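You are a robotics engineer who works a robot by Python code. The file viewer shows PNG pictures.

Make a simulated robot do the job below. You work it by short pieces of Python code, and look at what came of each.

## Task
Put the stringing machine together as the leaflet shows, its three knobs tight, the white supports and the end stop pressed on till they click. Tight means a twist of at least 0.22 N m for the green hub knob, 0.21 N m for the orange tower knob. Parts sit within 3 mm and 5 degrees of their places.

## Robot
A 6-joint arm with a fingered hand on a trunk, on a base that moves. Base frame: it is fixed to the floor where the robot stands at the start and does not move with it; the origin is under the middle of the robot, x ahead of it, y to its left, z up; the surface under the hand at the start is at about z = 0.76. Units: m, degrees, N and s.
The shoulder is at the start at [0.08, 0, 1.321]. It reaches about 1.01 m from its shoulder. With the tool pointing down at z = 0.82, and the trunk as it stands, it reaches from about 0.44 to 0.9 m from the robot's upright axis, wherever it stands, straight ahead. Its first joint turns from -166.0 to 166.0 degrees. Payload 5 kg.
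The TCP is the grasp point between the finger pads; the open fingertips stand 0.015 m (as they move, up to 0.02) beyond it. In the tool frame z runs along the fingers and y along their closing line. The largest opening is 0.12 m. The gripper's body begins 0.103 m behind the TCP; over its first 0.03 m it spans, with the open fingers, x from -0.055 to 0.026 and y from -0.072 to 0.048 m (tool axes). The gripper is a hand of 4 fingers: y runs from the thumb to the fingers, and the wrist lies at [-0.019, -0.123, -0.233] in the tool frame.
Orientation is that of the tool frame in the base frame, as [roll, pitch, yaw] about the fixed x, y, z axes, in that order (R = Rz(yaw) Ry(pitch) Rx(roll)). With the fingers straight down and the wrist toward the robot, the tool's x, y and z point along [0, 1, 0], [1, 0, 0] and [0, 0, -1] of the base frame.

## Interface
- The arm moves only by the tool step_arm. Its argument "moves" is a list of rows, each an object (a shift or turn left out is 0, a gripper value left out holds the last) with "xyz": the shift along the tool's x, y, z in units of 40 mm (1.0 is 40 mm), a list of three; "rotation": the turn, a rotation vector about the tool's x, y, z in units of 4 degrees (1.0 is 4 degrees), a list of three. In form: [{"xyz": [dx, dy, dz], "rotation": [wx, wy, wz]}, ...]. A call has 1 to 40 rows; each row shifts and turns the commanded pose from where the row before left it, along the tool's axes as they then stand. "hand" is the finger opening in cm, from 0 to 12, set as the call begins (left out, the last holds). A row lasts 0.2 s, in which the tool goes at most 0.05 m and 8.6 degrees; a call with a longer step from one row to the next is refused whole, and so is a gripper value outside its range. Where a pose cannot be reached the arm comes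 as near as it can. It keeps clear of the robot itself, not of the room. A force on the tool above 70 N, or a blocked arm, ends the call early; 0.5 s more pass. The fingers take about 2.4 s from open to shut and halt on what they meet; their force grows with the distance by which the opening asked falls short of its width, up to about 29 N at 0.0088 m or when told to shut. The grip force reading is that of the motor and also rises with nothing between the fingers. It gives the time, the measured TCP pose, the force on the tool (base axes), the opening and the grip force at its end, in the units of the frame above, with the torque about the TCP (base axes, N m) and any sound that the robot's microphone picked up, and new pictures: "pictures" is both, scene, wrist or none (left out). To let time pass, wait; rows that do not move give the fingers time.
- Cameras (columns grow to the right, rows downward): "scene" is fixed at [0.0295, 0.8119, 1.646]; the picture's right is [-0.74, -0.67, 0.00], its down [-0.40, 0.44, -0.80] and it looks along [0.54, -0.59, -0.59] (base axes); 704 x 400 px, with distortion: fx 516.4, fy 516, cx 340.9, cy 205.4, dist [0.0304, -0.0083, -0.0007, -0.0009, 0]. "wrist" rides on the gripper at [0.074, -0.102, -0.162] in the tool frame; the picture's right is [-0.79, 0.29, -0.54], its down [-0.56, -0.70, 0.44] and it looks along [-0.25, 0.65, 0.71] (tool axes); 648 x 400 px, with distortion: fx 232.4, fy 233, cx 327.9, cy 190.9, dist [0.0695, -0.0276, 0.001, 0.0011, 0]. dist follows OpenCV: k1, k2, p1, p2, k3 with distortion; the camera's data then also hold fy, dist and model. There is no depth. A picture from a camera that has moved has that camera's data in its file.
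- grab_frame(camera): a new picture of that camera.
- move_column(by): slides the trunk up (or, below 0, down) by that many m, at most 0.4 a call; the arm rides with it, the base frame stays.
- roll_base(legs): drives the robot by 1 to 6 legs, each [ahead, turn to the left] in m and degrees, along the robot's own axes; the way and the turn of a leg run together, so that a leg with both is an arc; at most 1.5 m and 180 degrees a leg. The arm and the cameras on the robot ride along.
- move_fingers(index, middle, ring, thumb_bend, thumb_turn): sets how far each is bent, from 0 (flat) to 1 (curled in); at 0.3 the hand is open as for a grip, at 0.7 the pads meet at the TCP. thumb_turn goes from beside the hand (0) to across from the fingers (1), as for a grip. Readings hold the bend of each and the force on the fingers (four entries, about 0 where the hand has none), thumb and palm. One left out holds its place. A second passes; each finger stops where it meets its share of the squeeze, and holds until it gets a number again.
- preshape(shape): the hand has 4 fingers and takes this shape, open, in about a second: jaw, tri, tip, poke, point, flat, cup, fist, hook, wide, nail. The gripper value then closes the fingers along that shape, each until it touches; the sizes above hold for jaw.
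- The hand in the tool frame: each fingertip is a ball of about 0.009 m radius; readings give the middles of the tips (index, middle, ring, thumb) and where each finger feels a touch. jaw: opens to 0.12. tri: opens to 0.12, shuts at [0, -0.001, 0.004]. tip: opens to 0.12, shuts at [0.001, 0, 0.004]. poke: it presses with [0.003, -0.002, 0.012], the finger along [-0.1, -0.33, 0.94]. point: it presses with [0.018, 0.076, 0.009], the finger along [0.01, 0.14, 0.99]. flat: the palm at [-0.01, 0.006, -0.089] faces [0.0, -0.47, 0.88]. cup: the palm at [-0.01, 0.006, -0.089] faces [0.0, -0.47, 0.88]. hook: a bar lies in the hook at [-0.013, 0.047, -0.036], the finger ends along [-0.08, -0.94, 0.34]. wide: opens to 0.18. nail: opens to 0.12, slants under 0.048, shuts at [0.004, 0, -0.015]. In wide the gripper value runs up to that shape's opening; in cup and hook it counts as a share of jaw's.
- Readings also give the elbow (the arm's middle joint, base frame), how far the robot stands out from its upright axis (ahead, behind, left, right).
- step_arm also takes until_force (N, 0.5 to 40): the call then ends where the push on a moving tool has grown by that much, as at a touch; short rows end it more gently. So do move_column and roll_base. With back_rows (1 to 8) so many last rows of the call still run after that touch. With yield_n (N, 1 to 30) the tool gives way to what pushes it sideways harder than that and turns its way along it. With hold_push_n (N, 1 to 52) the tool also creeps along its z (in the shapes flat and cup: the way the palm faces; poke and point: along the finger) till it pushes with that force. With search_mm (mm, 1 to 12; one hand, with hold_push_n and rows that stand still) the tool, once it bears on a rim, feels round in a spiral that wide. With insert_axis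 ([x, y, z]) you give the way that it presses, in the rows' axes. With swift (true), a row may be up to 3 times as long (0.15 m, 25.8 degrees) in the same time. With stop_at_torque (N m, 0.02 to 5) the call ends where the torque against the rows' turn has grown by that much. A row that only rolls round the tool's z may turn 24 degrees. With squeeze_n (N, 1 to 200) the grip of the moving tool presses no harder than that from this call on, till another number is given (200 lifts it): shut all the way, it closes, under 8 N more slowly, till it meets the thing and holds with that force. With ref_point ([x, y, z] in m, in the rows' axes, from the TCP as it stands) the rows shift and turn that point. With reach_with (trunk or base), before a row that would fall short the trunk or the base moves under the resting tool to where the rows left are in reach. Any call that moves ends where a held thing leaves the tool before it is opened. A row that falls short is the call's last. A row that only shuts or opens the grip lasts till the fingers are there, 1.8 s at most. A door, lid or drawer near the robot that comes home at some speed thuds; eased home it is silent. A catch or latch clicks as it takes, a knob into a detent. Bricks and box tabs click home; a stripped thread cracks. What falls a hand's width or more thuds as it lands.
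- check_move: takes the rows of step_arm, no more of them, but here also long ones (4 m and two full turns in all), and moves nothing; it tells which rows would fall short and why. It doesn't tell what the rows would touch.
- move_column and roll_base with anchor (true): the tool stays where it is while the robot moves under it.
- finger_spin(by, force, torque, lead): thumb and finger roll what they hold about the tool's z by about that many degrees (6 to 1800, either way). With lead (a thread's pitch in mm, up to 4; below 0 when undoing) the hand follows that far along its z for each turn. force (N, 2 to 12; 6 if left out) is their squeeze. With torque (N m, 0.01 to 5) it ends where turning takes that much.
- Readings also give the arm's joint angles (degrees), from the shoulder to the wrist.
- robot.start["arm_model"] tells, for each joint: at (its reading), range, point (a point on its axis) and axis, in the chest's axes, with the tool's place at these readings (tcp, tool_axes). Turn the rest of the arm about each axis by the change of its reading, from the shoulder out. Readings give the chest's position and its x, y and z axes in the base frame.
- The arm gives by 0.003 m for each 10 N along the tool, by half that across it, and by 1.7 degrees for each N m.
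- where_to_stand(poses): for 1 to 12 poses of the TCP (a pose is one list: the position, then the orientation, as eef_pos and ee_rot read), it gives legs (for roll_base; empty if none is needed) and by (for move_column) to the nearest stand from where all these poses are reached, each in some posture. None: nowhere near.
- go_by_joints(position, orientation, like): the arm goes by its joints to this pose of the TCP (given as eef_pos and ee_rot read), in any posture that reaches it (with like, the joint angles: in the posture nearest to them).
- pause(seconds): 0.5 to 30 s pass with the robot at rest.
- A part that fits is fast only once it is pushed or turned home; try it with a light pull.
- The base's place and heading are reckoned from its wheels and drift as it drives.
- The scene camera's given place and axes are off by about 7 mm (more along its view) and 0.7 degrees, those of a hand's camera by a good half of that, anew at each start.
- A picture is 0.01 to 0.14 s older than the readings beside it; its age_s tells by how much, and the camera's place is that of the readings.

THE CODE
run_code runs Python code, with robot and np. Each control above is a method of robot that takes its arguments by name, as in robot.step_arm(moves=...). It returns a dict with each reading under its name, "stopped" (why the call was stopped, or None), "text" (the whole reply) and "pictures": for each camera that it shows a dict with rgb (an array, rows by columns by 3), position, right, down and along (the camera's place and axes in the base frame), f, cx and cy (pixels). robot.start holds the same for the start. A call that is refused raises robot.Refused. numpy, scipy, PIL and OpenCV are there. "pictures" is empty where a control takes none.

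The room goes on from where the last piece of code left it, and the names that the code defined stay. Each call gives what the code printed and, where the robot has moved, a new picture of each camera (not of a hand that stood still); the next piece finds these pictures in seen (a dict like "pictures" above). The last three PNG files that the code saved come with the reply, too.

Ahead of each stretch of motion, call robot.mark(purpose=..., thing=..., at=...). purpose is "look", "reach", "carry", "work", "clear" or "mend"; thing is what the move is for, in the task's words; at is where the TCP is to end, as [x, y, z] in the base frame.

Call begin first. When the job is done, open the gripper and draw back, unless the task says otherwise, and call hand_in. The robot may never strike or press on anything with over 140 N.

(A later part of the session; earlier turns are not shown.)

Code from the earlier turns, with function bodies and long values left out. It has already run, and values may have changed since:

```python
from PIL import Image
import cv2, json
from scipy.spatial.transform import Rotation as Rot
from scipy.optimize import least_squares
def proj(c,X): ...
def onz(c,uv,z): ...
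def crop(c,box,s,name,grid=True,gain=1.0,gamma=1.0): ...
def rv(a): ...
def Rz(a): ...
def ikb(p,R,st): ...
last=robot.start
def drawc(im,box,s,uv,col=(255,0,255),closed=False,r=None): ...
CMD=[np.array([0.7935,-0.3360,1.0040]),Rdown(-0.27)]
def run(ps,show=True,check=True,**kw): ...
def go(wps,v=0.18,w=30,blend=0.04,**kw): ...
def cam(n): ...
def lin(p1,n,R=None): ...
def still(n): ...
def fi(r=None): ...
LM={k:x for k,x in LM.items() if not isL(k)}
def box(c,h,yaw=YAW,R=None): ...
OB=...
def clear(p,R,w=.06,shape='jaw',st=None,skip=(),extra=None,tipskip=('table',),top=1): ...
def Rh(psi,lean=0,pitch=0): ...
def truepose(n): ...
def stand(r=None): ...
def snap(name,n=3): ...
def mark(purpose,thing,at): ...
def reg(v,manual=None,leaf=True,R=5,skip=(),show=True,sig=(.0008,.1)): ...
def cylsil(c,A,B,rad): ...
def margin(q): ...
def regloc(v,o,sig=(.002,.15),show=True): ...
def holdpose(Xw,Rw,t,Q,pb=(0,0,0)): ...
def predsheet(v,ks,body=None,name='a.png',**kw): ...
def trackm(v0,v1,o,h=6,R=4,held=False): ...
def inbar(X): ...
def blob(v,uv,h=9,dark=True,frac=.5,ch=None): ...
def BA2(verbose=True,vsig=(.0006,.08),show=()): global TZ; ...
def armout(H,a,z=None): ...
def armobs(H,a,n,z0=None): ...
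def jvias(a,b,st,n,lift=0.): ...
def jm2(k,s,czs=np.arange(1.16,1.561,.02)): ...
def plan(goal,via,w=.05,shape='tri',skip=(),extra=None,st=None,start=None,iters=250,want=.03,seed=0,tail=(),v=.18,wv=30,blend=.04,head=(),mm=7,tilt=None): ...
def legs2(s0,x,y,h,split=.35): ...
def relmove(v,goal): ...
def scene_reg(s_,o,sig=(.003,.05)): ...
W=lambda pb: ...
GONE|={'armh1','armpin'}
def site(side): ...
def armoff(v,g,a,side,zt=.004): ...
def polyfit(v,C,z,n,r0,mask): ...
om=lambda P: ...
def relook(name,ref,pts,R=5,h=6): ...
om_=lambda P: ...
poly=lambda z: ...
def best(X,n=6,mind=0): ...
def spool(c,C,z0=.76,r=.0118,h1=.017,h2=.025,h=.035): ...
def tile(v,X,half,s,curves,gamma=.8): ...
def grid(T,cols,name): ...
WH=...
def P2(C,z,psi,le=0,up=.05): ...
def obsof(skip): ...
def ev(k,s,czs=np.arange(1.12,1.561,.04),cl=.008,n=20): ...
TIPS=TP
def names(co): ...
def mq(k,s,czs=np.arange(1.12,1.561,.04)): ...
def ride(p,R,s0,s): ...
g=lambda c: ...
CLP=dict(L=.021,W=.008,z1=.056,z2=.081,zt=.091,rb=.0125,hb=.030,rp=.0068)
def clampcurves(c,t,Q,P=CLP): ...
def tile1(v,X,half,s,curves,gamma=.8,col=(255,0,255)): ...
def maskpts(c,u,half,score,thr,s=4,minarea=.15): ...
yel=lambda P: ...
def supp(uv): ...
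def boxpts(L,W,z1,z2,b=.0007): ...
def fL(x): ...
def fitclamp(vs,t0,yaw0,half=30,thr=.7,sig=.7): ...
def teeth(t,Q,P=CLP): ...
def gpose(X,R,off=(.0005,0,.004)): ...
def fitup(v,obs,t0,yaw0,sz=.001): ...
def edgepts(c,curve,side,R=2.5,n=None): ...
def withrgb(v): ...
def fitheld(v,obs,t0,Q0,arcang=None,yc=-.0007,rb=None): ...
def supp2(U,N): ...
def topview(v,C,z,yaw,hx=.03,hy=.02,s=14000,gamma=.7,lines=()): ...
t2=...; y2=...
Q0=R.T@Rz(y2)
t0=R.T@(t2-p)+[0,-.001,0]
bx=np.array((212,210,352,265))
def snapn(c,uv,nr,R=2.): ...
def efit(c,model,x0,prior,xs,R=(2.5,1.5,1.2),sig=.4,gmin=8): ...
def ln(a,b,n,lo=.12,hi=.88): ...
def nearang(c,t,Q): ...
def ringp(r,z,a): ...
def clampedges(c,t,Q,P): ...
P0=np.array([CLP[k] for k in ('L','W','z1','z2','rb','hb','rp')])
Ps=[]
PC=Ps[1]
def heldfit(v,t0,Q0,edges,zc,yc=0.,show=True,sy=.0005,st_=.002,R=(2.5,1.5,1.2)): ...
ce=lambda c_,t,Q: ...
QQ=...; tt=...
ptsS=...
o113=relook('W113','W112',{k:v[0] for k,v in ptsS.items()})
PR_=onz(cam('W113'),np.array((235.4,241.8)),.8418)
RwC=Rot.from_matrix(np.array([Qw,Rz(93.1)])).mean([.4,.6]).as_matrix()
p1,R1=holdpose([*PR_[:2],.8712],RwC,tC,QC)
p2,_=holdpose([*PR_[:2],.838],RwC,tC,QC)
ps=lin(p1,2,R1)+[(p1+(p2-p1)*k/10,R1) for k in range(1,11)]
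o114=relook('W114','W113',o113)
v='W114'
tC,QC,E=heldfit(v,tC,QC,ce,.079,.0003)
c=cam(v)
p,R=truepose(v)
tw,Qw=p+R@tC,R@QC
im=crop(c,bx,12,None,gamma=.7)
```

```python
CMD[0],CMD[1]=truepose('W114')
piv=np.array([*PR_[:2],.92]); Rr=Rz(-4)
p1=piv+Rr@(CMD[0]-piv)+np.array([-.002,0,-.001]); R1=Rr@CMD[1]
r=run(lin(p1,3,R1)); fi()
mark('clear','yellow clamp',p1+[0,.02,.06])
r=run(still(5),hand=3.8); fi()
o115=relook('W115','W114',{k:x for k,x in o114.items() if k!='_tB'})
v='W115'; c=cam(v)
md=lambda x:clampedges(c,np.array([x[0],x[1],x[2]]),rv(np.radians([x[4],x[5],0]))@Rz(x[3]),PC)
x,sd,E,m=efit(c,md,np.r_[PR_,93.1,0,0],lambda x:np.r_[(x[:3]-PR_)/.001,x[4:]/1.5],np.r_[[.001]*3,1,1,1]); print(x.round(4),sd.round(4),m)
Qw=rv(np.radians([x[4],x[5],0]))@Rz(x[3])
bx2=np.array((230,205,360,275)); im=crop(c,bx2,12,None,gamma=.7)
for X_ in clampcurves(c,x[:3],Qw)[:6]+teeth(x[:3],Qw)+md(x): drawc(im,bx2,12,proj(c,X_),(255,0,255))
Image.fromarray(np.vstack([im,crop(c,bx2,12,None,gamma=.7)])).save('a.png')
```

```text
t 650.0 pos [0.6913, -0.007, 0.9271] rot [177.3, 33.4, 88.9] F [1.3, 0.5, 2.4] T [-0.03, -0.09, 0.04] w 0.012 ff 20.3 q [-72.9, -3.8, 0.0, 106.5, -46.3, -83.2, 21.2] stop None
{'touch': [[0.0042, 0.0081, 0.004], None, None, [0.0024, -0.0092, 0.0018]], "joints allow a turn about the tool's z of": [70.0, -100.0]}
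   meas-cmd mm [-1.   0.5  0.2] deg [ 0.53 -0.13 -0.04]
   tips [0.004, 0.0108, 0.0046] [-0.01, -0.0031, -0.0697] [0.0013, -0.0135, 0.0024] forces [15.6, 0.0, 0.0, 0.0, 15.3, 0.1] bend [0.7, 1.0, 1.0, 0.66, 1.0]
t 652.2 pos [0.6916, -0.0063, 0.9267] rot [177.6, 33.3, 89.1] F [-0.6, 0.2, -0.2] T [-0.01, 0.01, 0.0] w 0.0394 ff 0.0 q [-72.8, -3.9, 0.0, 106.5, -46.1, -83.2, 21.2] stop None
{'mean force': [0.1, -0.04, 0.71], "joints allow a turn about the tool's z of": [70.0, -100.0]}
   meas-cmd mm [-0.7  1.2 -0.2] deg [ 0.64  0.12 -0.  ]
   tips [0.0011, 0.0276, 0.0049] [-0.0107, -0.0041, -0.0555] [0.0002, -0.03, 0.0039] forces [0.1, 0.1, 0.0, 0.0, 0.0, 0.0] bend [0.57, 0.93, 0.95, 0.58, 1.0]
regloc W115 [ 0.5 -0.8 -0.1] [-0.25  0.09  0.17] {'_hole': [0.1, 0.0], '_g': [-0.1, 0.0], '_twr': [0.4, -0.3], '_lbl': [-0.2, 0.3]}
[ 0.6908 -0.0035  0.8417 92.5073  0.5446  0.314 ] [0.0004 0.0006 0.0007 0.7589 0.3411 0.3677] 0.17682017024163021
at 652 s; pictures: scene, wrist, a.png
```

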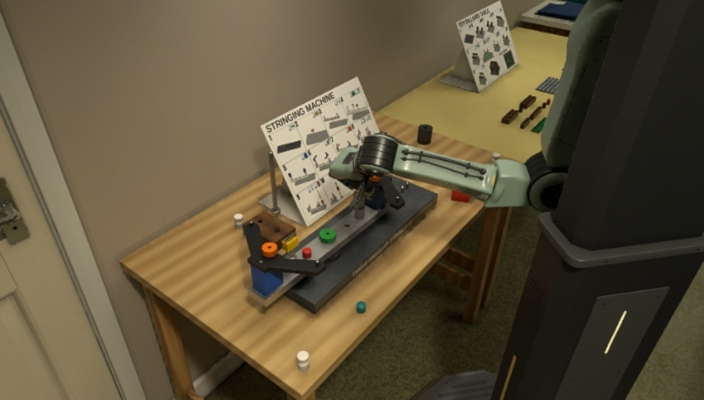

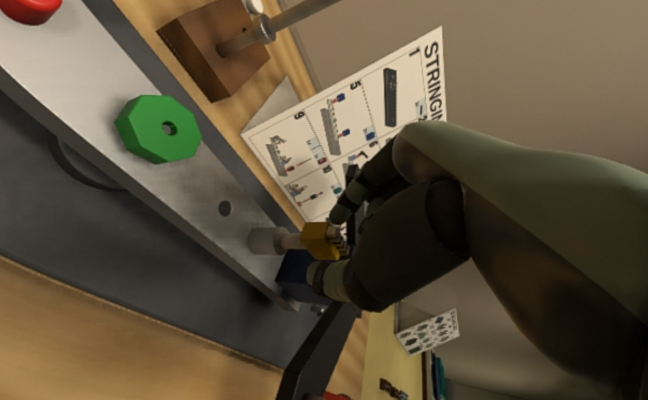

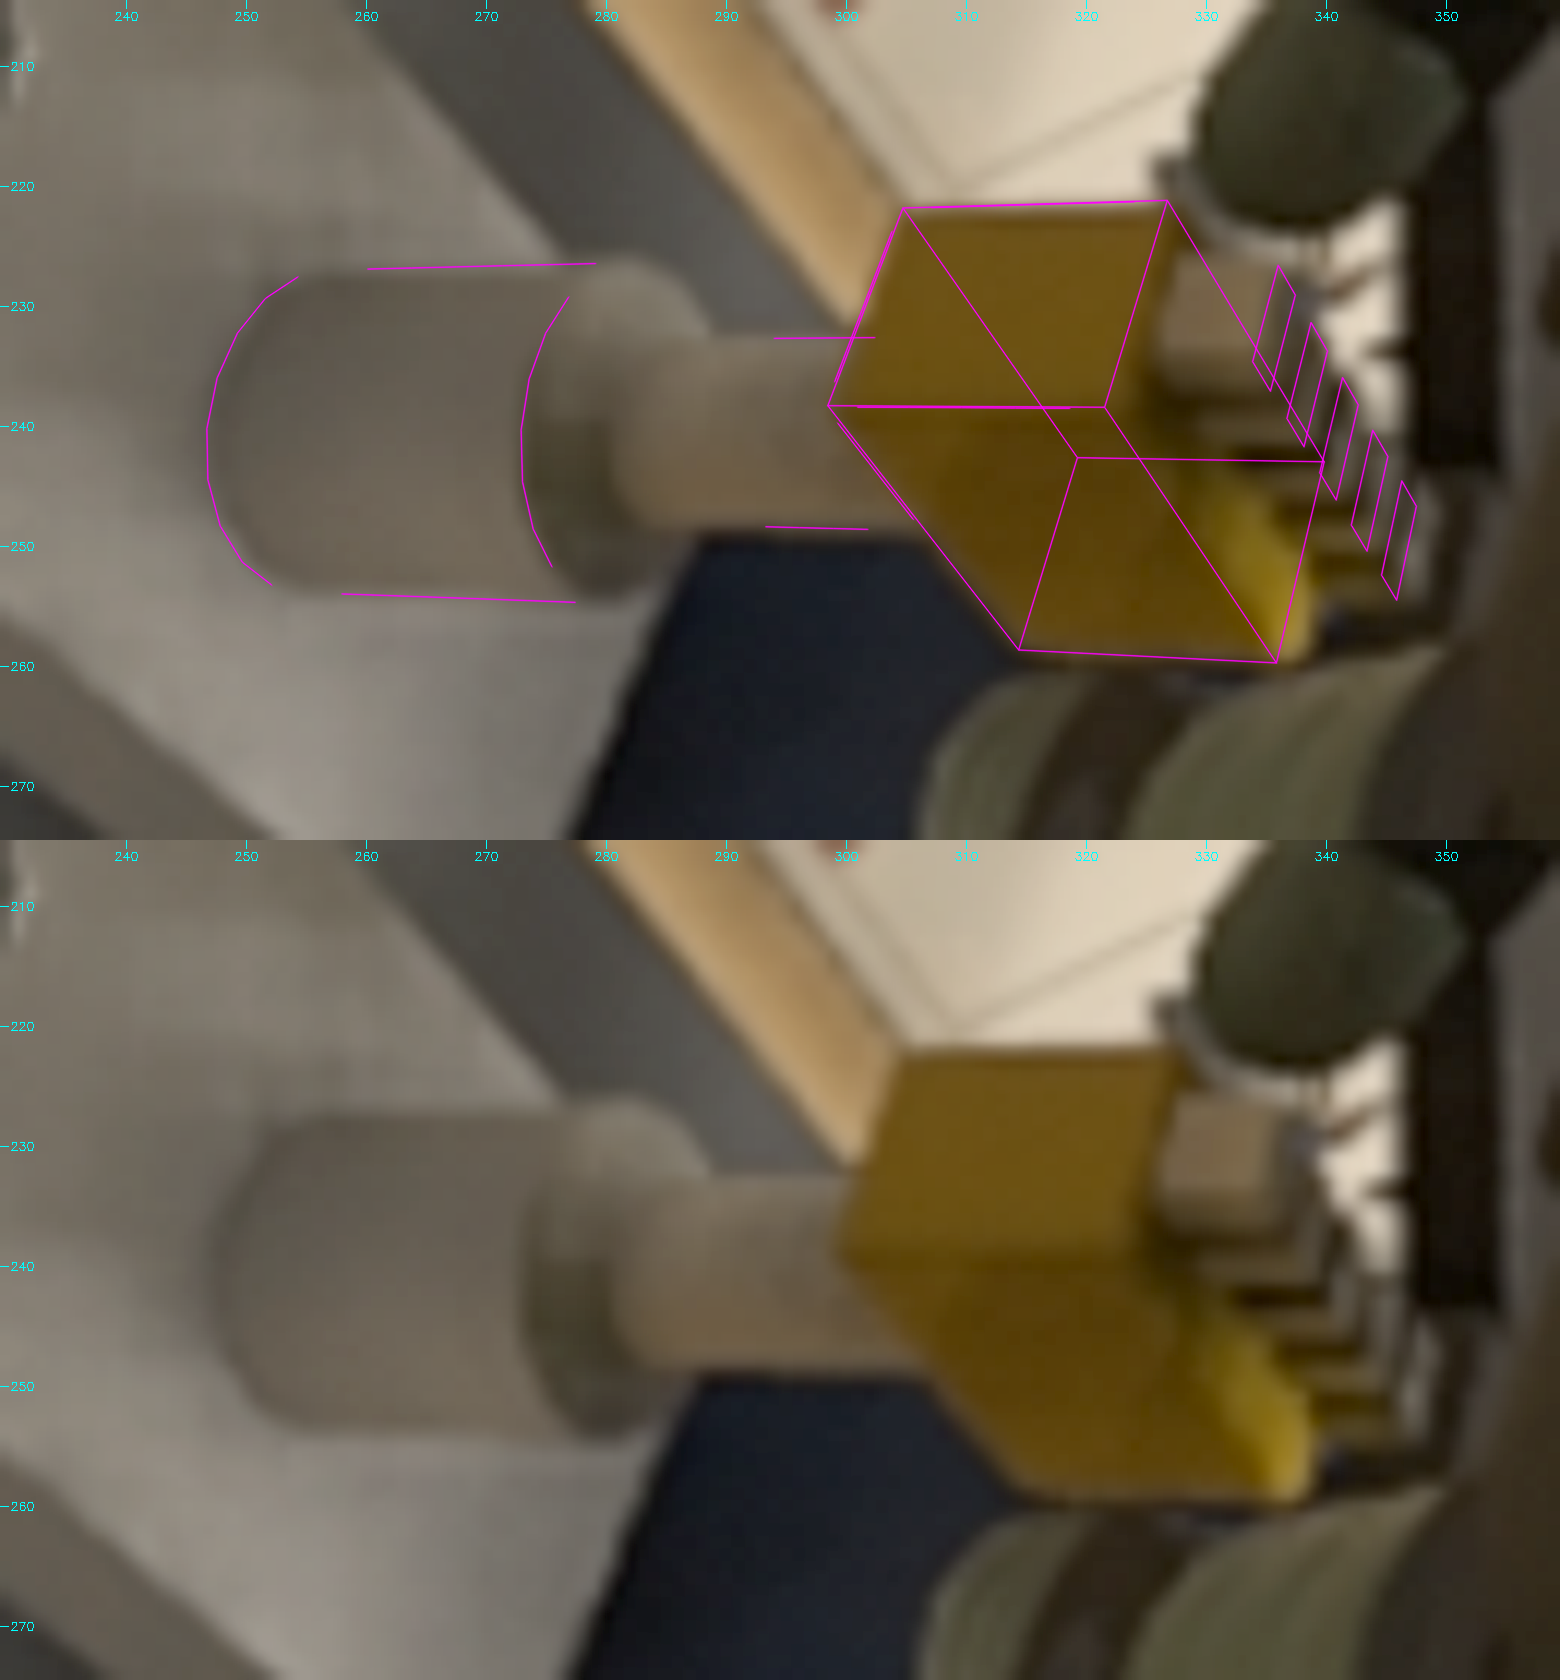

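```python
OB.pop('bsR'); OB['cmR']=box([.6915,-.004,.8875],[.0168,.0086,.0457],93)
st=stand(); print(st)
def table_(C,z,skip,up=.04,czs=(1.2,1.28,1.36,1.42,1.5,1.56),ps_=range(-120,121,15),le=0,w=.04,shape='tip'):
    print('psi  ',''.join('%5d'%a for a in ps_))
    for cz in czs: print('%.2f '%cz,''.join('%5d'%min(margin(ikb(p,R,(*st[:3],cz))) for p,R in P2(C,z,a,le,up)) for a in ps_))
    print('clr  ',''.join('%5d'%(1e3*min(clear(p,R,w,shape,(*st[:3],1.4),skip=skip)[0][0] for p,R in P2(C,z,a,le,up))) for a in ps_))
for k,C in WH.items(): print(k); table_(C,.784,(k,'table'))
for k,C in TIPS.items(): print(k); table_(C,.947,('p'+k,'e'+k,'mL1','mL2','mR1','mR2'),czs=(1.42,1.5,1.56))
```

```text
(0.21058808266057158, -0.048612185027683365, -37.2870399883545, 1.4991)
wB
psi    -120 -105  -90  -75  -60  -45  -30  -15    0   15   30   45   60   75   90  105  120
1.20     -3    2    8   13   17   19   20   19   17   14    9    5    0   -2   -4  -99  -99
1.28      4   10   16   22   27   31   32   30   27   23   18   13    9    7  -99  -99  -99
1.36     14   20   26   33   39   43   44   42   38   33   28   23    3  -99  -99  -99  -99
1.42     16   28   35   41   48   52   53   51   47   40   28  -99  -99  -99  -99  -99  -99
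1.50    -99  -99   18   30   37   39   39   35   26    7  -99  -99  -99  -99  -99  -99  -99
1.56    -99  -99  -99  -99    4   13   11  -99  -99  -99  -99  -99  -99  -99  -99  -99  -99
clr      -1   11   32   50   57   65   67   61   50   40   34   35   37   40   38   39   45
wR
psi    -120 -105  -90  -75  -60  -45  -30  -15    0   15   30   45   60   75   90  105  120
1.20      3    9   13   16   18   18   16   13    9    4    0   -5   -9  -11  -12  -99  -99
1.28     12   18   24   28   30   29   27   23   18   12    7    3    0  -99  -99  -99  -99
1.36     22   29   35   40   42   41   38   33   27   22   17    9  -99  -99  -99  -99  -99
1.42     30   37   44   49   52   51   47   42   36   28  -99  -99  -99  -99  -99  -99  -99
1.50     24   36   42   45   46   43   38   28   10  -99  -99  -99  -99  -99  -99  -99  -99
1.56    -99  -99   19   25   25   21    9  -99  -99  -99  -99  -99  -99  -99  -99  -99  -99
clr     127  122  124  130  114  108  117  137  164  173  168  156  146  140  138  141  140
wBL
psi    -120 -105  -90  -75  -60  -45  -30  -15    0   15   30   45   60   75   90  105  120
1.20    -99  -99  -99  -99   15   20   24   28   31   33   33   32   30   28  -99  -99  -99
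1.28    -99  -99  -99  -99  -99   20   33   38   41   44   44   40   30    6  -99  -99  -99
1.36    -99  -99  -99  -99  -99  -99   12   27   33   35   31   23  -99  -99  -99  -99  -99
1.42    -99  -99  -99  -99  -99  -99  -99  -99   11   14    6  -99  -99  -99  -99  -99  -99
1.50    -99  -99  -99  -99  -99  -99  -99  -99  -99  -99  -99  -99  -99  -99  -99  -99  -99
1.56    -99  -99  -99  -99  -99  -99  -99  -99  -99  -99  -99  -99  -99  -99  -99  -99  -99
clr       9   17   26   22   13    5   -1  -23  -55  -39   -7  -25  -28  -50  -48  -20  -29
wFL
psi    -120 -105  -90  -75  -60  -45  -30  -15    0   15   30   45   60   75   90  105  120
1.20    -35  -36  -34  -31  -26  -20  -14   -8   -2   -3    0    3    6    9    9    6    1
1.28    -24  -25  -24  -22  -18  -12   -6   -4   -5   -1    1    4    6    9   11   14   10
1.36    -11  -12  -12  -11   -8   -3   -1   -5   -2    1    4    6    8    9   11   12   16
1.42    -99  -99  -99    0    0    4   -1   -5   -1    2    5    7    8    9   11   12   16
1.50    -99  -99  -99  -99  -99   13    1   -6   -3    1    4    6    8    9   11   12   17
1.56    -99  -99  -99  -99  -99  -99  -99   -2   -4   -1    2    5    7    9   11   14   20
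clr      65   61   56   54   56   49   41   40   43   47   45   39   27   17    4    1    3
LB
psi    -120 -105  -90  -75  -60  -45  -30  -15    0   15   30   45   60   75   90  105  120
1.42    -99  -99   -8   -5   -1    4   10   16   21   25   27   27   25   22   17   12    7
1.50    -99  -99  -99    4    7   13   19   26   26   26   29   33   37   32   27   21   17
1.56    -99  -99  -99  -99   16   21   27   28   25   26   28   33   39   41   35   30   10
clr      65   69   68   60   54   48   44   42   44   48   54   59   65   71   64   60   53
LF
psi    -120 -105  -90  -75  -60  -45  -30  -15    0   15   30   45   60   75   90  105  120
1.42    -37  -35  -31  -26  -20  -14   -7    0    6    8   11   12   14   15   10    4   -1
1.50    -25  -24  -21  -17  -12   -5    2    6    8   10   11   11   12   14   17   15    8
1.56    -15  -15  -13   -9   -4    1    4    7    9   10   11   11   12   14   17   20   15
clr      51   57   64   72   69   63   57   50   46   43   44   47   52   59   61   66   69
RB
psi    -120 -105  -90  -75  -60  -45  -30  -15    0   15   30   45   60   75   90  105  120
1.42    -23  -17  -11   -5    1    8   14   18   21   21   19   15   10    4   -1   -7  -13
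1.50    -13   -8   -3    3   11   18   25   29   30   33   31   26   20   13    7    1   -3
1.56     -4    0    4   11   18   26   28   27   28   31   37   35   28   21   14    8    4
clr      52   59   60   60   65   64   57   50   45   43   43   46   51   57   64   72   70
RF
psi    -120 -105  -90  -75  -60  -45  -30  -15    0   15   30   45   60   75   90  105  120
1.42    -39  -32  -25  -18  -10   -2    2    0   -4   -4    0    4    0   -6  -13  -19  -26
1.50    -29  -23  -16   -8    0    4    0   -5  -10  -11   -8   -1    6    4   -2  -10  -16
1.56    -20  -15   -8    0    7    3    0   -6  -11  -13  -10   -4    4   12    4   -2   -9
clr      64   71   67   60   53   48   44   43   45   49   55   60   65   69   68   60   54
at 652 s; pictures: none, as the robot has not moved
```

```python
CMD[0],CMD[1]=truepose('W115')
up=(CMD[0]+np.array([0,.012,.04]),CMD[1])
Rw_=Rh(-40); gW=gpose([*WH['wB'],.7795],Rw_,off=(.0008,-.0008,.0038)); hovW=(gW[0]+[0,0,.045],Rw_)
ps=plan(hovW,[(np.array([.70,-.06,1.0]),Rh(-10,-20)),(np.array([.79,-.36,.92]),Rh(-35,-3))],w=.038,shape='tip',skip=('cmR','wB'),head=[up],iters=200,v=.22,wv=35,want=.03,mm=9,blend=.03)
print([(round(float(clear(p,R,.038,'tip',stand(),skip=[k for k in OB if k!='cmR'])[0][0]),3),round(p[2],3)) for p,R in ps[:6]])
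```

```text
rows 15 min joint margin 13 at 0 [(0.029, 'knR', 'tip', 4), (0.033, 'mR1', 'tip', 0), (0.034, 'mR2', 'tip', 0), (0.035, 'mR0', 'tip', 5)]
via [([0.709, -0.07, 0.998], -11, 25), ([0.793, -0.364, 0.859], -36, 4)] len 0.52
[(0.008, np.float64(0.934)), (0.015, np.float64(0.956)), (0.031, np.float64(0.978)), (0.052, np.float64(0.991)), (0.073, np.float64(0.986)), (0.096, np.float64(0.968))]
at 652 s; pictures: none, as the robot has not moved
```

```python
mark('reach','white support',gW[0])
r=run(ps); fi()
v='W116'; snap(v); reg(v); print(truepose(v)[0],hovW[0]); c=cam(v)
C=WH['wB']; grid([tile1(v,[*C,.78],30,13,spool(c,C,r=.012,h1=.014)),tile1(v,[*C,.78],30,13,[])],2,'a.png')
```

```text
t 656.2 pos [0.8069, -0.4356, 0.8259] rot [180.0, 0.1, 49.0] F [-0.3, -0.3, -0.4] T [0.01, 0.0, -0.03] w 0.0394 ff 0.1 q [-5.6, 19.7, 0.0, 65.0, -7.2, -48.3, 11.8] stop None
{"joints allow a turn about the tool's z of": [70.0, -70.0]}
   meas-cmd mm [-2.1 -0.6 -2.4] deg [-0.08  0.06 -0.45]
   tips [0.0011, 0.0276, 0.0049] [-0.0107, -0.0041, -0.0555] [-0.0005, -0.0298, 0.004] forces [0.0, 0.0, 0.0, 0.0, 0.0, 0.0] bend [0.57, 0.93, 0.95, 0.58, 1.0]
reg W116 ['leafBR'] 0 rms 0.20 corr mm [-0.2  1.1 -0.2] [0.05 0.02 0.01]
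[ 0.8114 -0.4301  0.8251] [ 0.8135 -0.4297  0.8283]
at 656 s; pictures: scene, wrist, a.png
```

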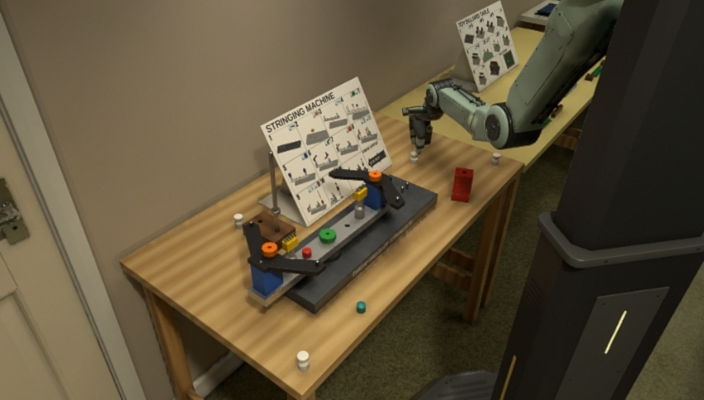

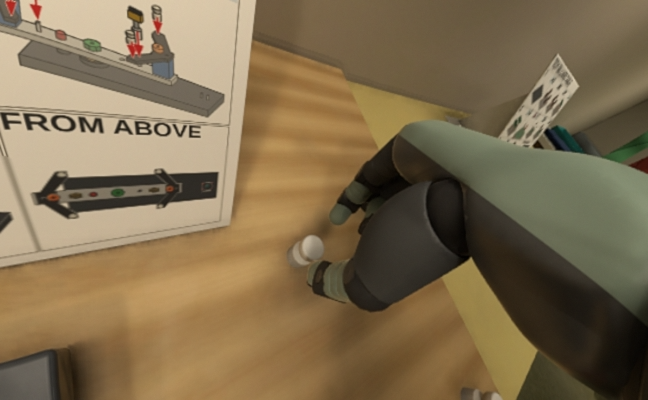

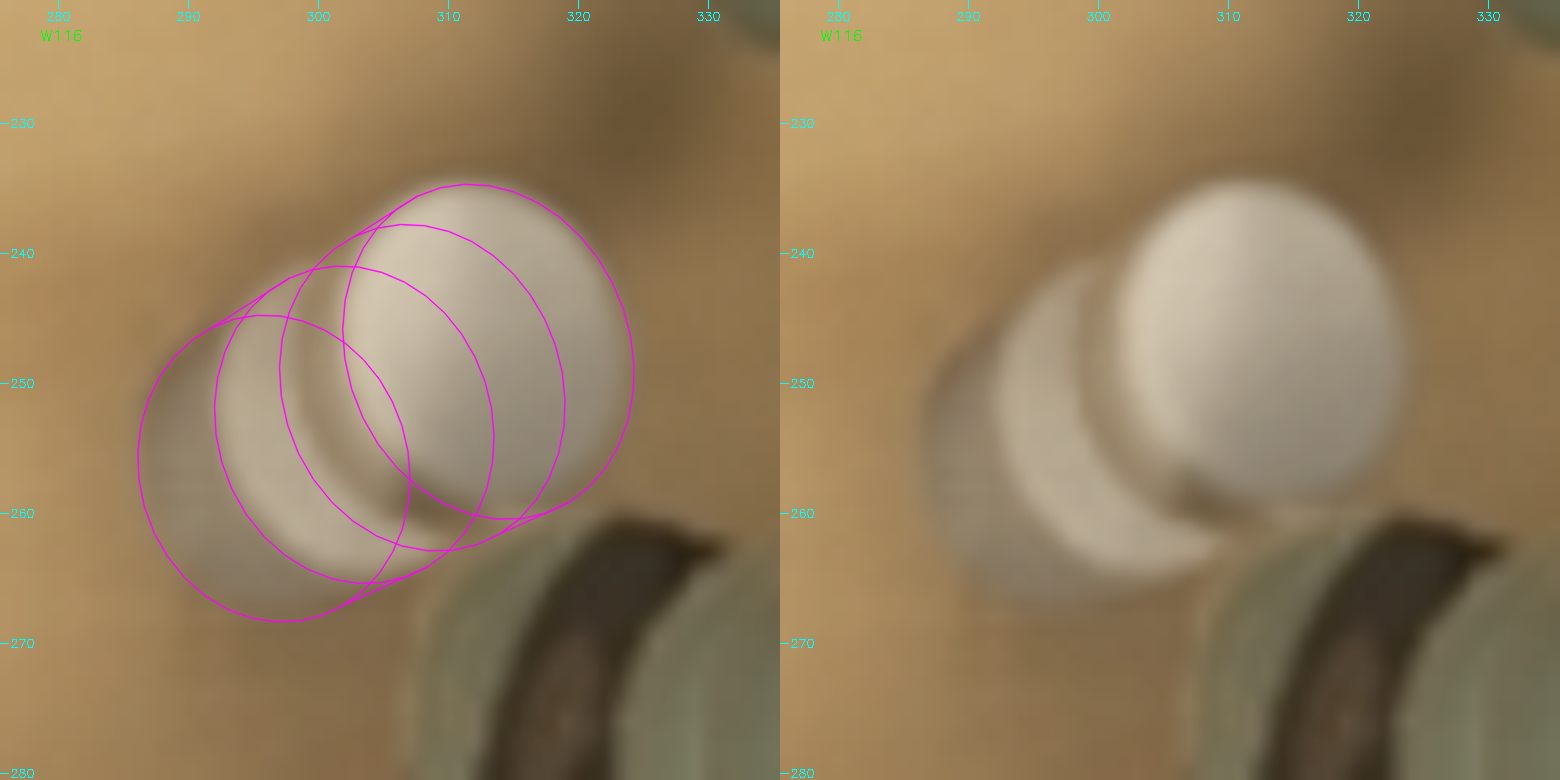

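```python
crop(cam('W116'),(0,0,250,240),6,'b.png',grid=False)
def whiteedges(c,t,Q,P=None,occ=True):
    r,h1,h2,h=PW if P is None else P; a0=nearang(c,t,Q); F=lambda X:X@Q.T+t
    E=[ringp(r,h,a0+np.arange(0,346,15.)),ringp(r,0,a0+np.linspace(-75,75,9)),ringp(r,h1,a0+np.linspace(-70,70,9)),ringp(r,h2,a0+np.linspace(-60,60,7))]
    return [F(e) for e in E]
PW=np.array([.012,.014,.0265,.035]); T=[]
for vv,C in (('W116',WH['wB']),('W110',WH['wFL']+[.001,.001]),('W109',WH['wFL']+[.001,.001]),('W61',WH['wBL'])):
    c_=cam(vv); md=lambda x:whiteedges(c_,np.array([x[0],x[1],.76]),np.eye(3),x[2:])
    x,sd,E,m=efit(c_,md,np.r_[C,PW],lambda x:(x[2:]-PW)/.0015,[.001]*6,R=(2,1.2,1.)); print(vv,x[:2].round(4),(x[2:]*1e3).round(2),(sd*1e3).round(2),m); T.append(tile1(vv,[*x[:2],.778],24,10,md(x)))
    if vv=='W116': CW=x[:2].copy()
grid(T,4,'a.png')
```

```text
W116 [ 0.8141 -0.428 ] [11.39 14.61 27.   35.26] [0.12 0.27 0.11 0.56 0.53 0.49] 0.2074807536567306
W110 [0.5188 0.3762] [11.78 14.64 24.87 35.02] [0.32 0.33 0.18 0.32 0.47 0.28] 0.21350781422233395
W109 [0.519  0.3777] [11.75 14.61 25.37 35.19] [0.32 0.32 0.17 0.4  0.46 0.34] 0.18602962807298712
W61 [0.9739 0.1704] [11.33 11.47 25.05 35.84] [0.16 0.43 0.15 0.49 0.38 0.26] 0.1527394816412071
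at 656 s; pictures: b.png, a.png
```

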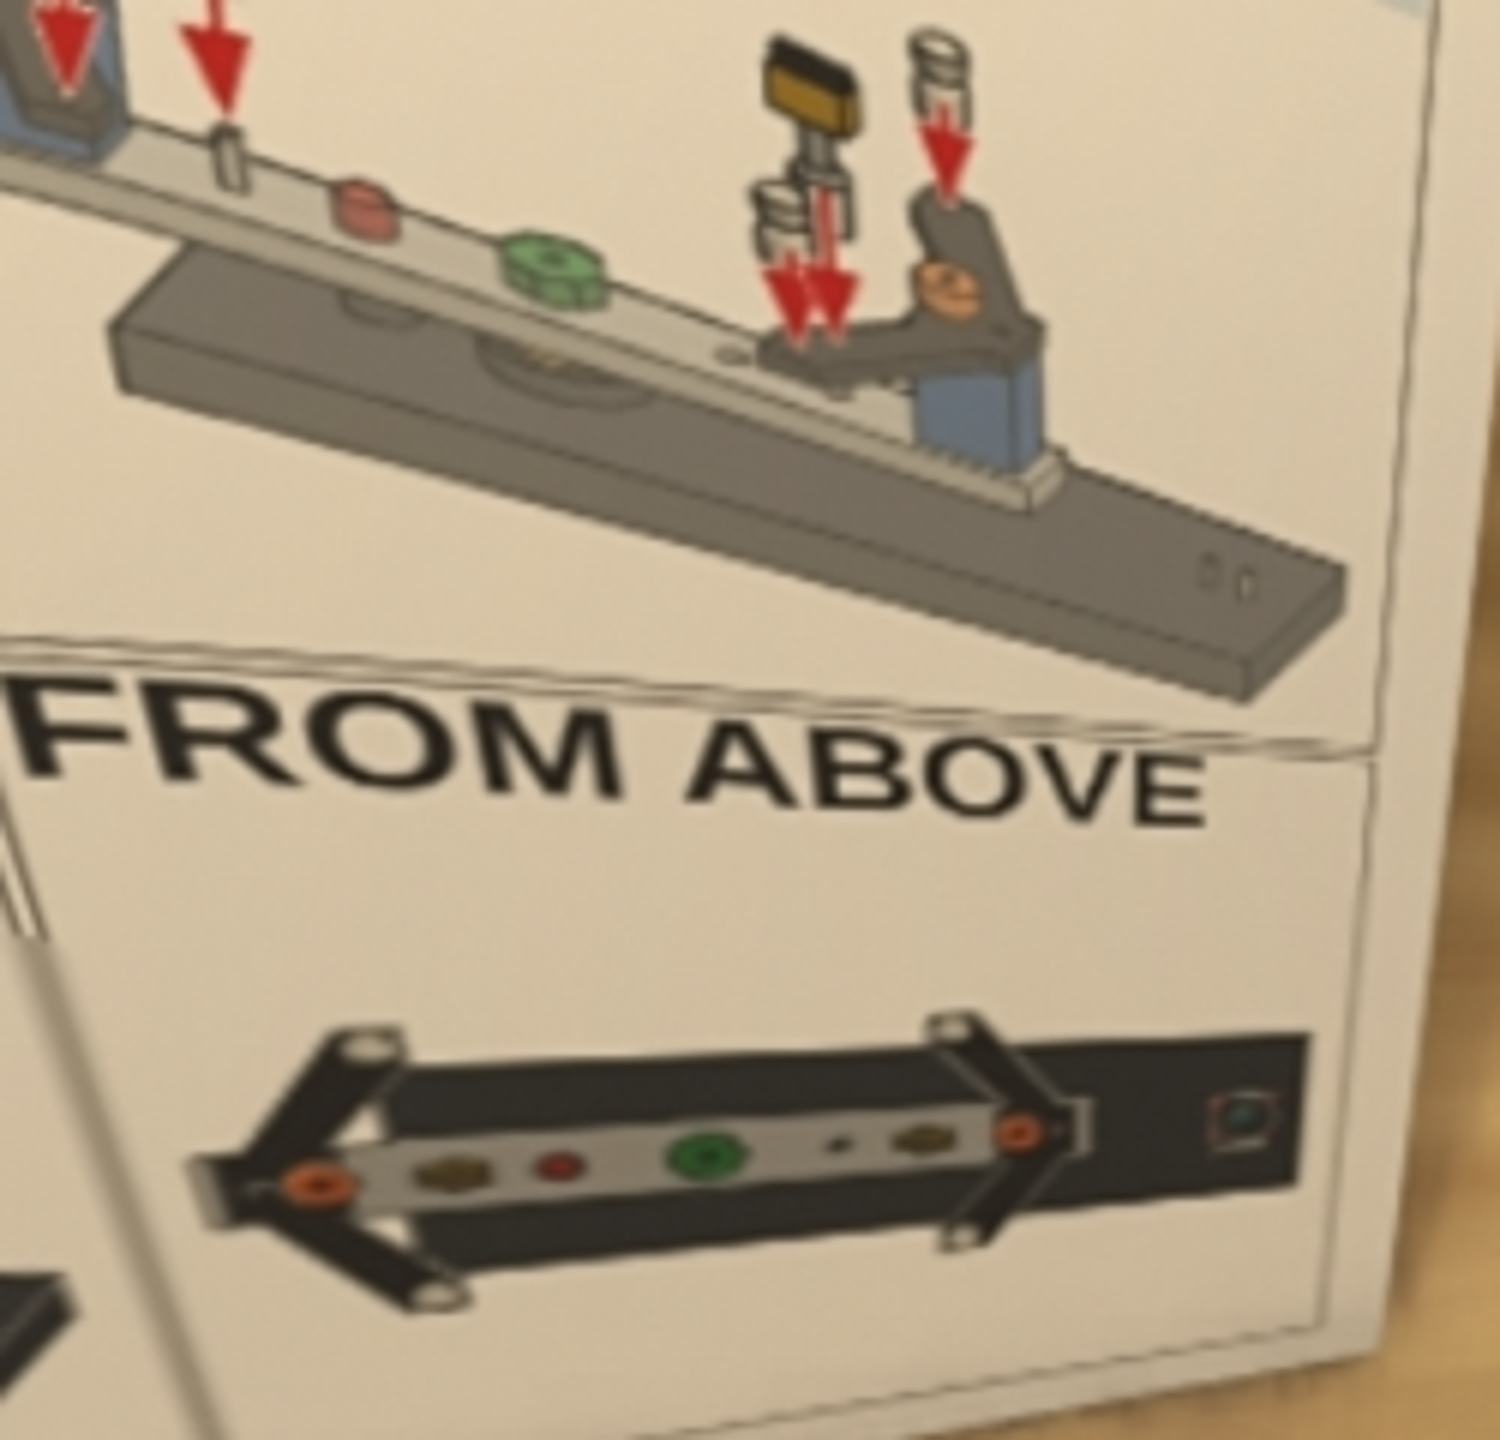

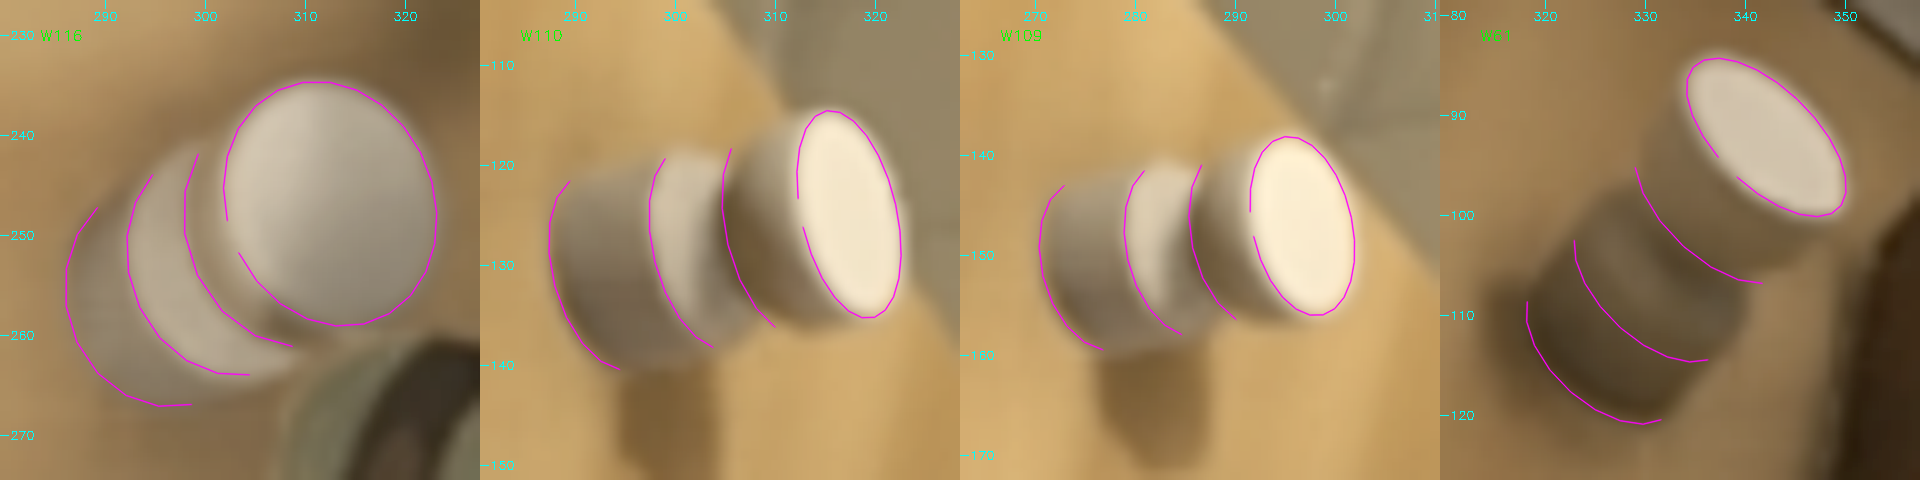

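```python
PW=np.array([.0116,.0146,.026,.0351])
def fitwhite(v,C,z=.76,show=True):
    c_=cam(v); md=lambda x:whiteedges(c_,np.array([x[0],x[1],x[2]]),np.eye(3))
    x,sd,E,m=efit(c_,md,np.r_[C[:2],z],lambda x:[(x[2]-z)/.0003],[.001]*3,R=(3,1.5,1.)); print(v,'white at',x.round(4),'med %.2f'%m)
    if show: grid([tile1(v,x+[0,0,.018],30,13,md(x)),tile1(v,x+[0,0,.018],30,13,[])],2,'a.png')
    return x
WOFF=(.0008,-.0008,.0038)
CMD[0],CMD[1]=truepose('W116')
gW=gpose([*CW,.780],Rw_,off=WOFF)
r=go([(gW[0]+[0,0,.026],Rw_),gW],v=.06,blend=.008); fi()
v='W117'; snap(v); x=fitwhite(v,CW); p,R=truepose(v); print(p,gW[0],'waist in tool',R.T@(x+[0,0,.02]-p))
```

```text
t 658.0 pos [0.8094, -0.4347, 0.7866] rot [-180.0, 0.1, 49.5] F [-0.1, 0.3, 0.1] T [0.0, -0.01, -0.02] w 0.0394 ff 0.1 q [-5.8, 21.9, 0.0, 54.5, -8.1, -40.1, 12.9] stop None
{"joints allow a turn about the tool's z of": [50.0, -50.0]}
   meas-cmd mm [-0.3 -0.2  2.8] deg [-0.08  0.06  0.05]
   tips [0.0011, 0.0276, 0.0049] [-0.0107, -0.0041, -0.0555] [-0.0005, -0.0298, 0.004] forces [0.0, 0.1, 0.1, 0.0, 0.0, 0.0] bend [0.57, 0.93, 0.95, 0.58, 1.0]
W117 white at [ 0.8143 -0.43    0.76  ] med 0.22
[ 0.8136 -0.4288  0.7854] [ 0.8142 -0.4291  0.7838] waist in tool [-0.0005  0.0013  0.0054]
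at 658 s; pictures: scene, wrist, a.png
```

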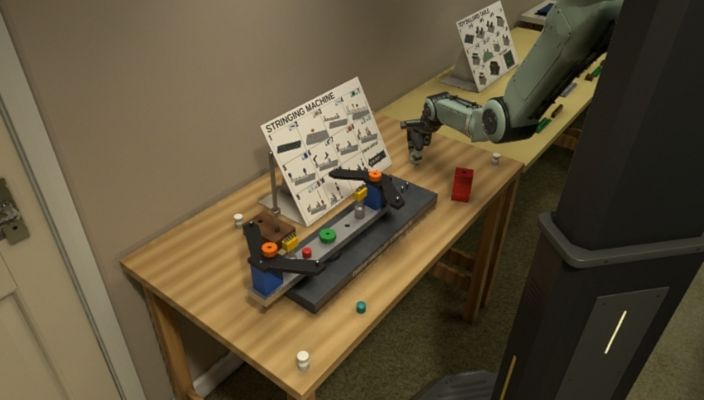

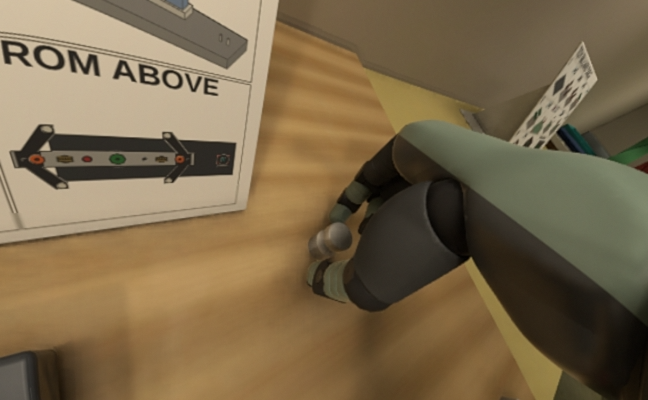

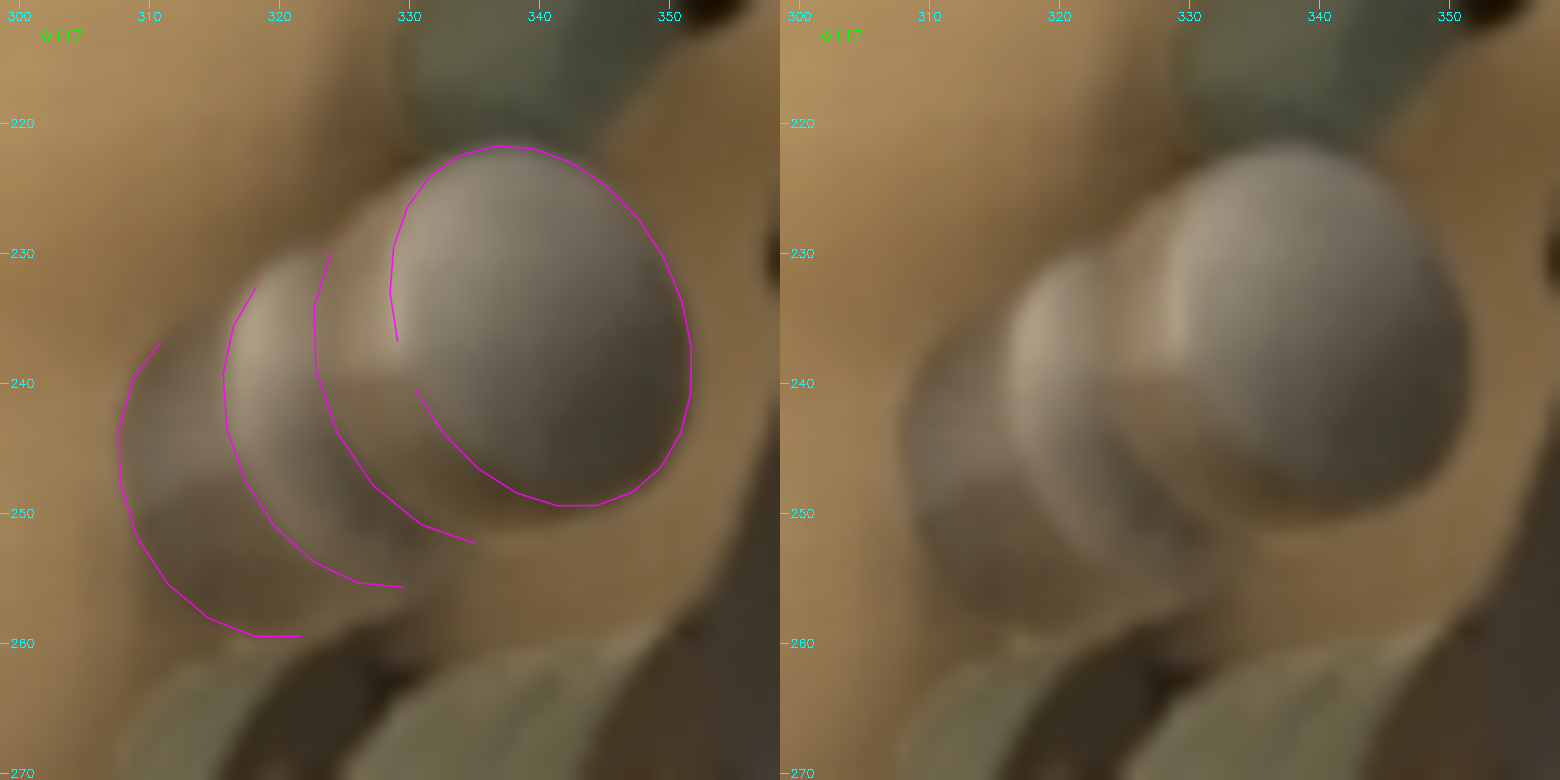

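```python
CMD[0],CMD[1]=truepose('W117')
p1=CMD[0]+CMD[1]@np.array([-.001,.0015,.001])
r=run(lin(p1,2)+[(p1,CMD[1].copy())]*5,hand=0,squeeze_n=20); fi()
v='W118'; snap(v)
QW=np.diag([1.,-1,-1]); tW=np.array([.0005,-.0005,.0245])
def fitheldW(v,tW,QW,show=True):
    tc=last.get('touch'); yc=(last['fingertips'][0][1]+last['fingertips'][3][1])/2
    t,Q,E=heldfit(v,tW,QW,lambda c_,t,Q:[e for e in heldW(c_,t,Q)],.02,yc,sy=.0008); print('  waist',(t+Q@[0,0,.02]).round(4),'axis',Q[:,2].round(3),'yc',yc)
    if show:
        c_=withrgb(v); grid([tile1(c_,t+Q@[0,0,.018],32,12,heldW(c_,t,Q)),tile1(c_,t+Q@[0,0,.018],32,12,[])],2,'a.png')
    return t,Q
def heldW(c,t,Q):
    r,h1,h2,h=PW; a0=nearang(c,t,Q); F=lambda X:X@Q.T+t
    return [F(e) for e in [ringp(r,h,a0+np.arange(*WARC[0])),ringp(r,0,a0+np.linspace(*WARC[1])),ringp(r,h1,a0+np.linspace(*WARC[2]))]]
WARC=[(0,346,15.),(-75,75,9),(-70,70,9)]
t_,Q_=fitheldW(v,tW,QW)
```

```text
t 660.6 pos [0.8098, -0.4341, 0.7853] rot [-180.0, 0.1, 49.5] F [-0.7, 0.6, -0.3] T [0.01, -0.01, -0.02] w 0.0151 ff 20.3 q [-5.6, 22.1, 0.0, 54.1, -8.0, -39.8, 12.8] stop None
{'mean force': [-0.13, 0.33, 0.59], 'touch': [[0.0011, 0.0123, 0.0029], None, None, [0.0005, -0.0102, 0.0019]], "joints allow a turn about the tool's z of": [50.0, -50.0]}
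   meas-cmd mm [0.1 1.8 0.9] deg [0.04 0.04 0.04]
   tips [0.0019, 0.0162, 0.0047] [-0.0114, -0.0035, -0.0694] [0.0007, -0.0162, 0.0031] forces [18.8, 0.1, 0.0, 0.0, 18.0, 0.0] bend [0.64, 1.0, 1.0, 0.65, 1.0]
W118 shift [0.2 1.1 0.6] rot [ 3.8 -1.  -0. ] sd [0.4 0.5 0.8] [1.1 0.6 5. ] med 0.29
  waist [0.0007 0.0006 0.0051] axis [ 0.017  0.067 -0.998] yc 0.0
at 661 s; pictures: scene, wrist, a.png
```

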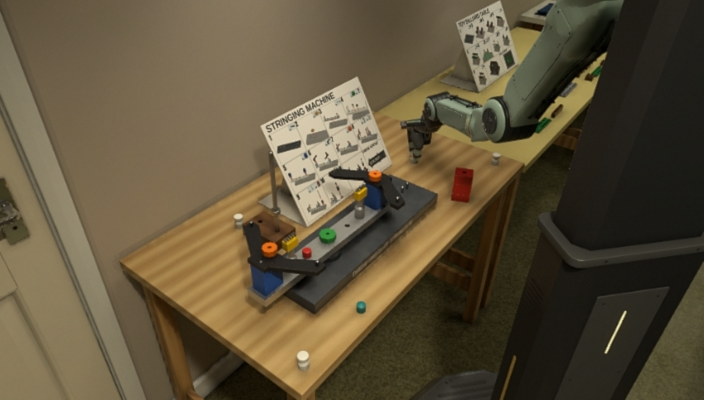

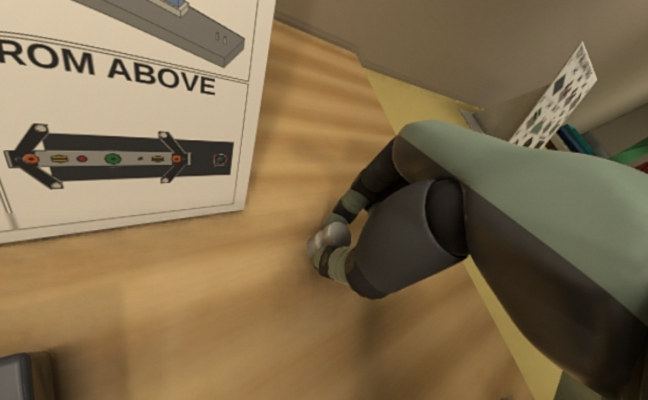

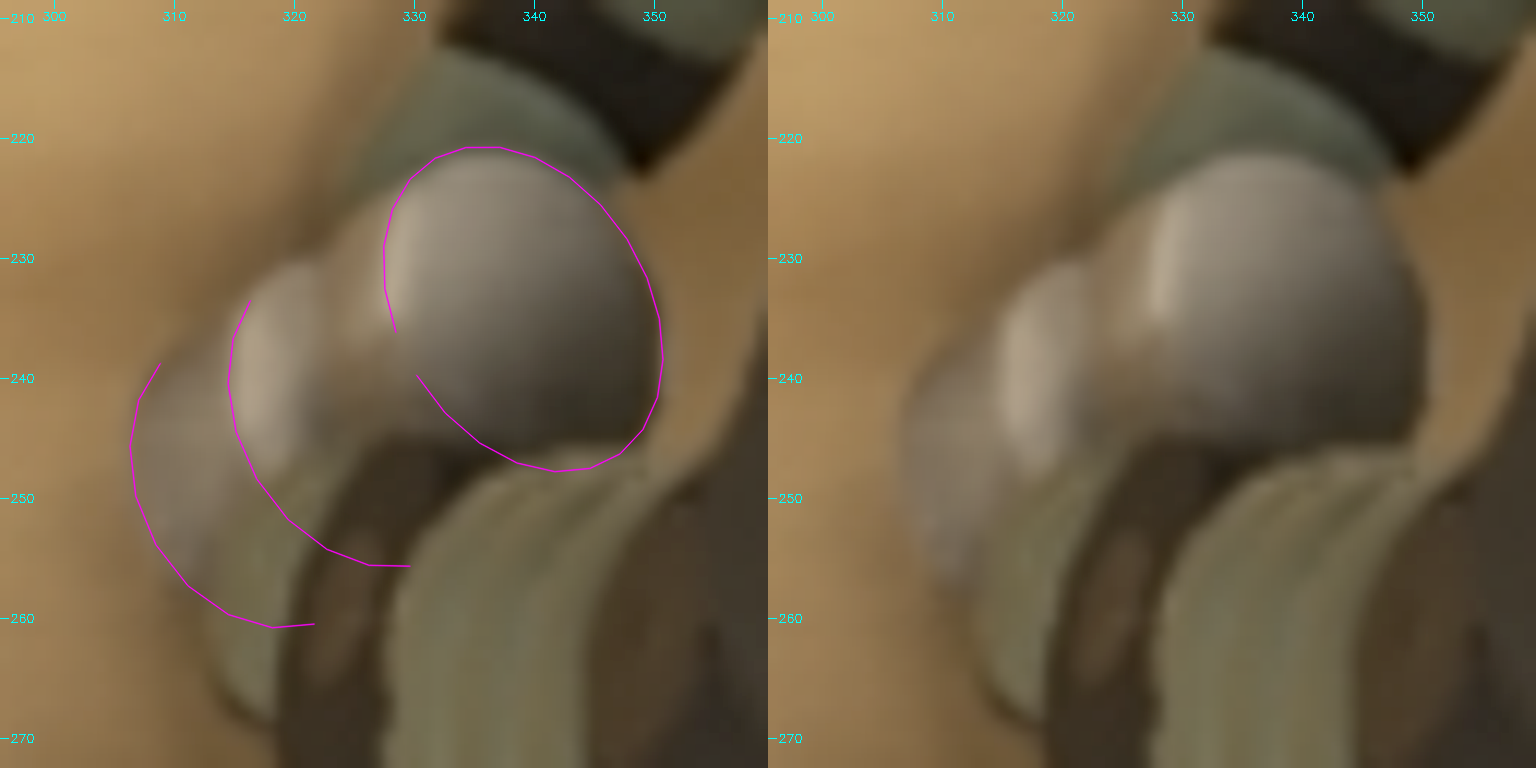

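```python
def pinedges(c,X,zw,zt,r):
    t=np.array([X[0],X[1],0.]); a0=nearang(c,t+[0,0,zt],np.eye(3)); E=[ringp(r,zt,a0+np.linspace(100,260,9)),ringp(r,zw,a0+np.linspace(-70,70,7))]
    for s in (90,-90): E.append(ln(ringp(r,zw,np.array([a0+s]))[0],ringp(r,zt,np.array([a0+s]))[0],3))
    return [e+t for e in E]
T=[]
for k,vs in [('RB',['W96','W97','W98','W112','W113']),('RF',['W93','W94','W95','W112','W98']),('LF',['W82','W105','W106','W107','W86']),('LB',['W82','W105','W107','W86','W93'])]:
    for vv in vs: T.append(tile1(vv,[*TIPS[k][:2],.93],13,10,cylsil(cam(vv),np.array([*TIPS[k][:2],.9232]),np.array([*TIPS[k][:2],.935]),.0035),gamma=.55))
grid(T,5,'a.png')
```

```text
at 661 s; pictures: a.png
```

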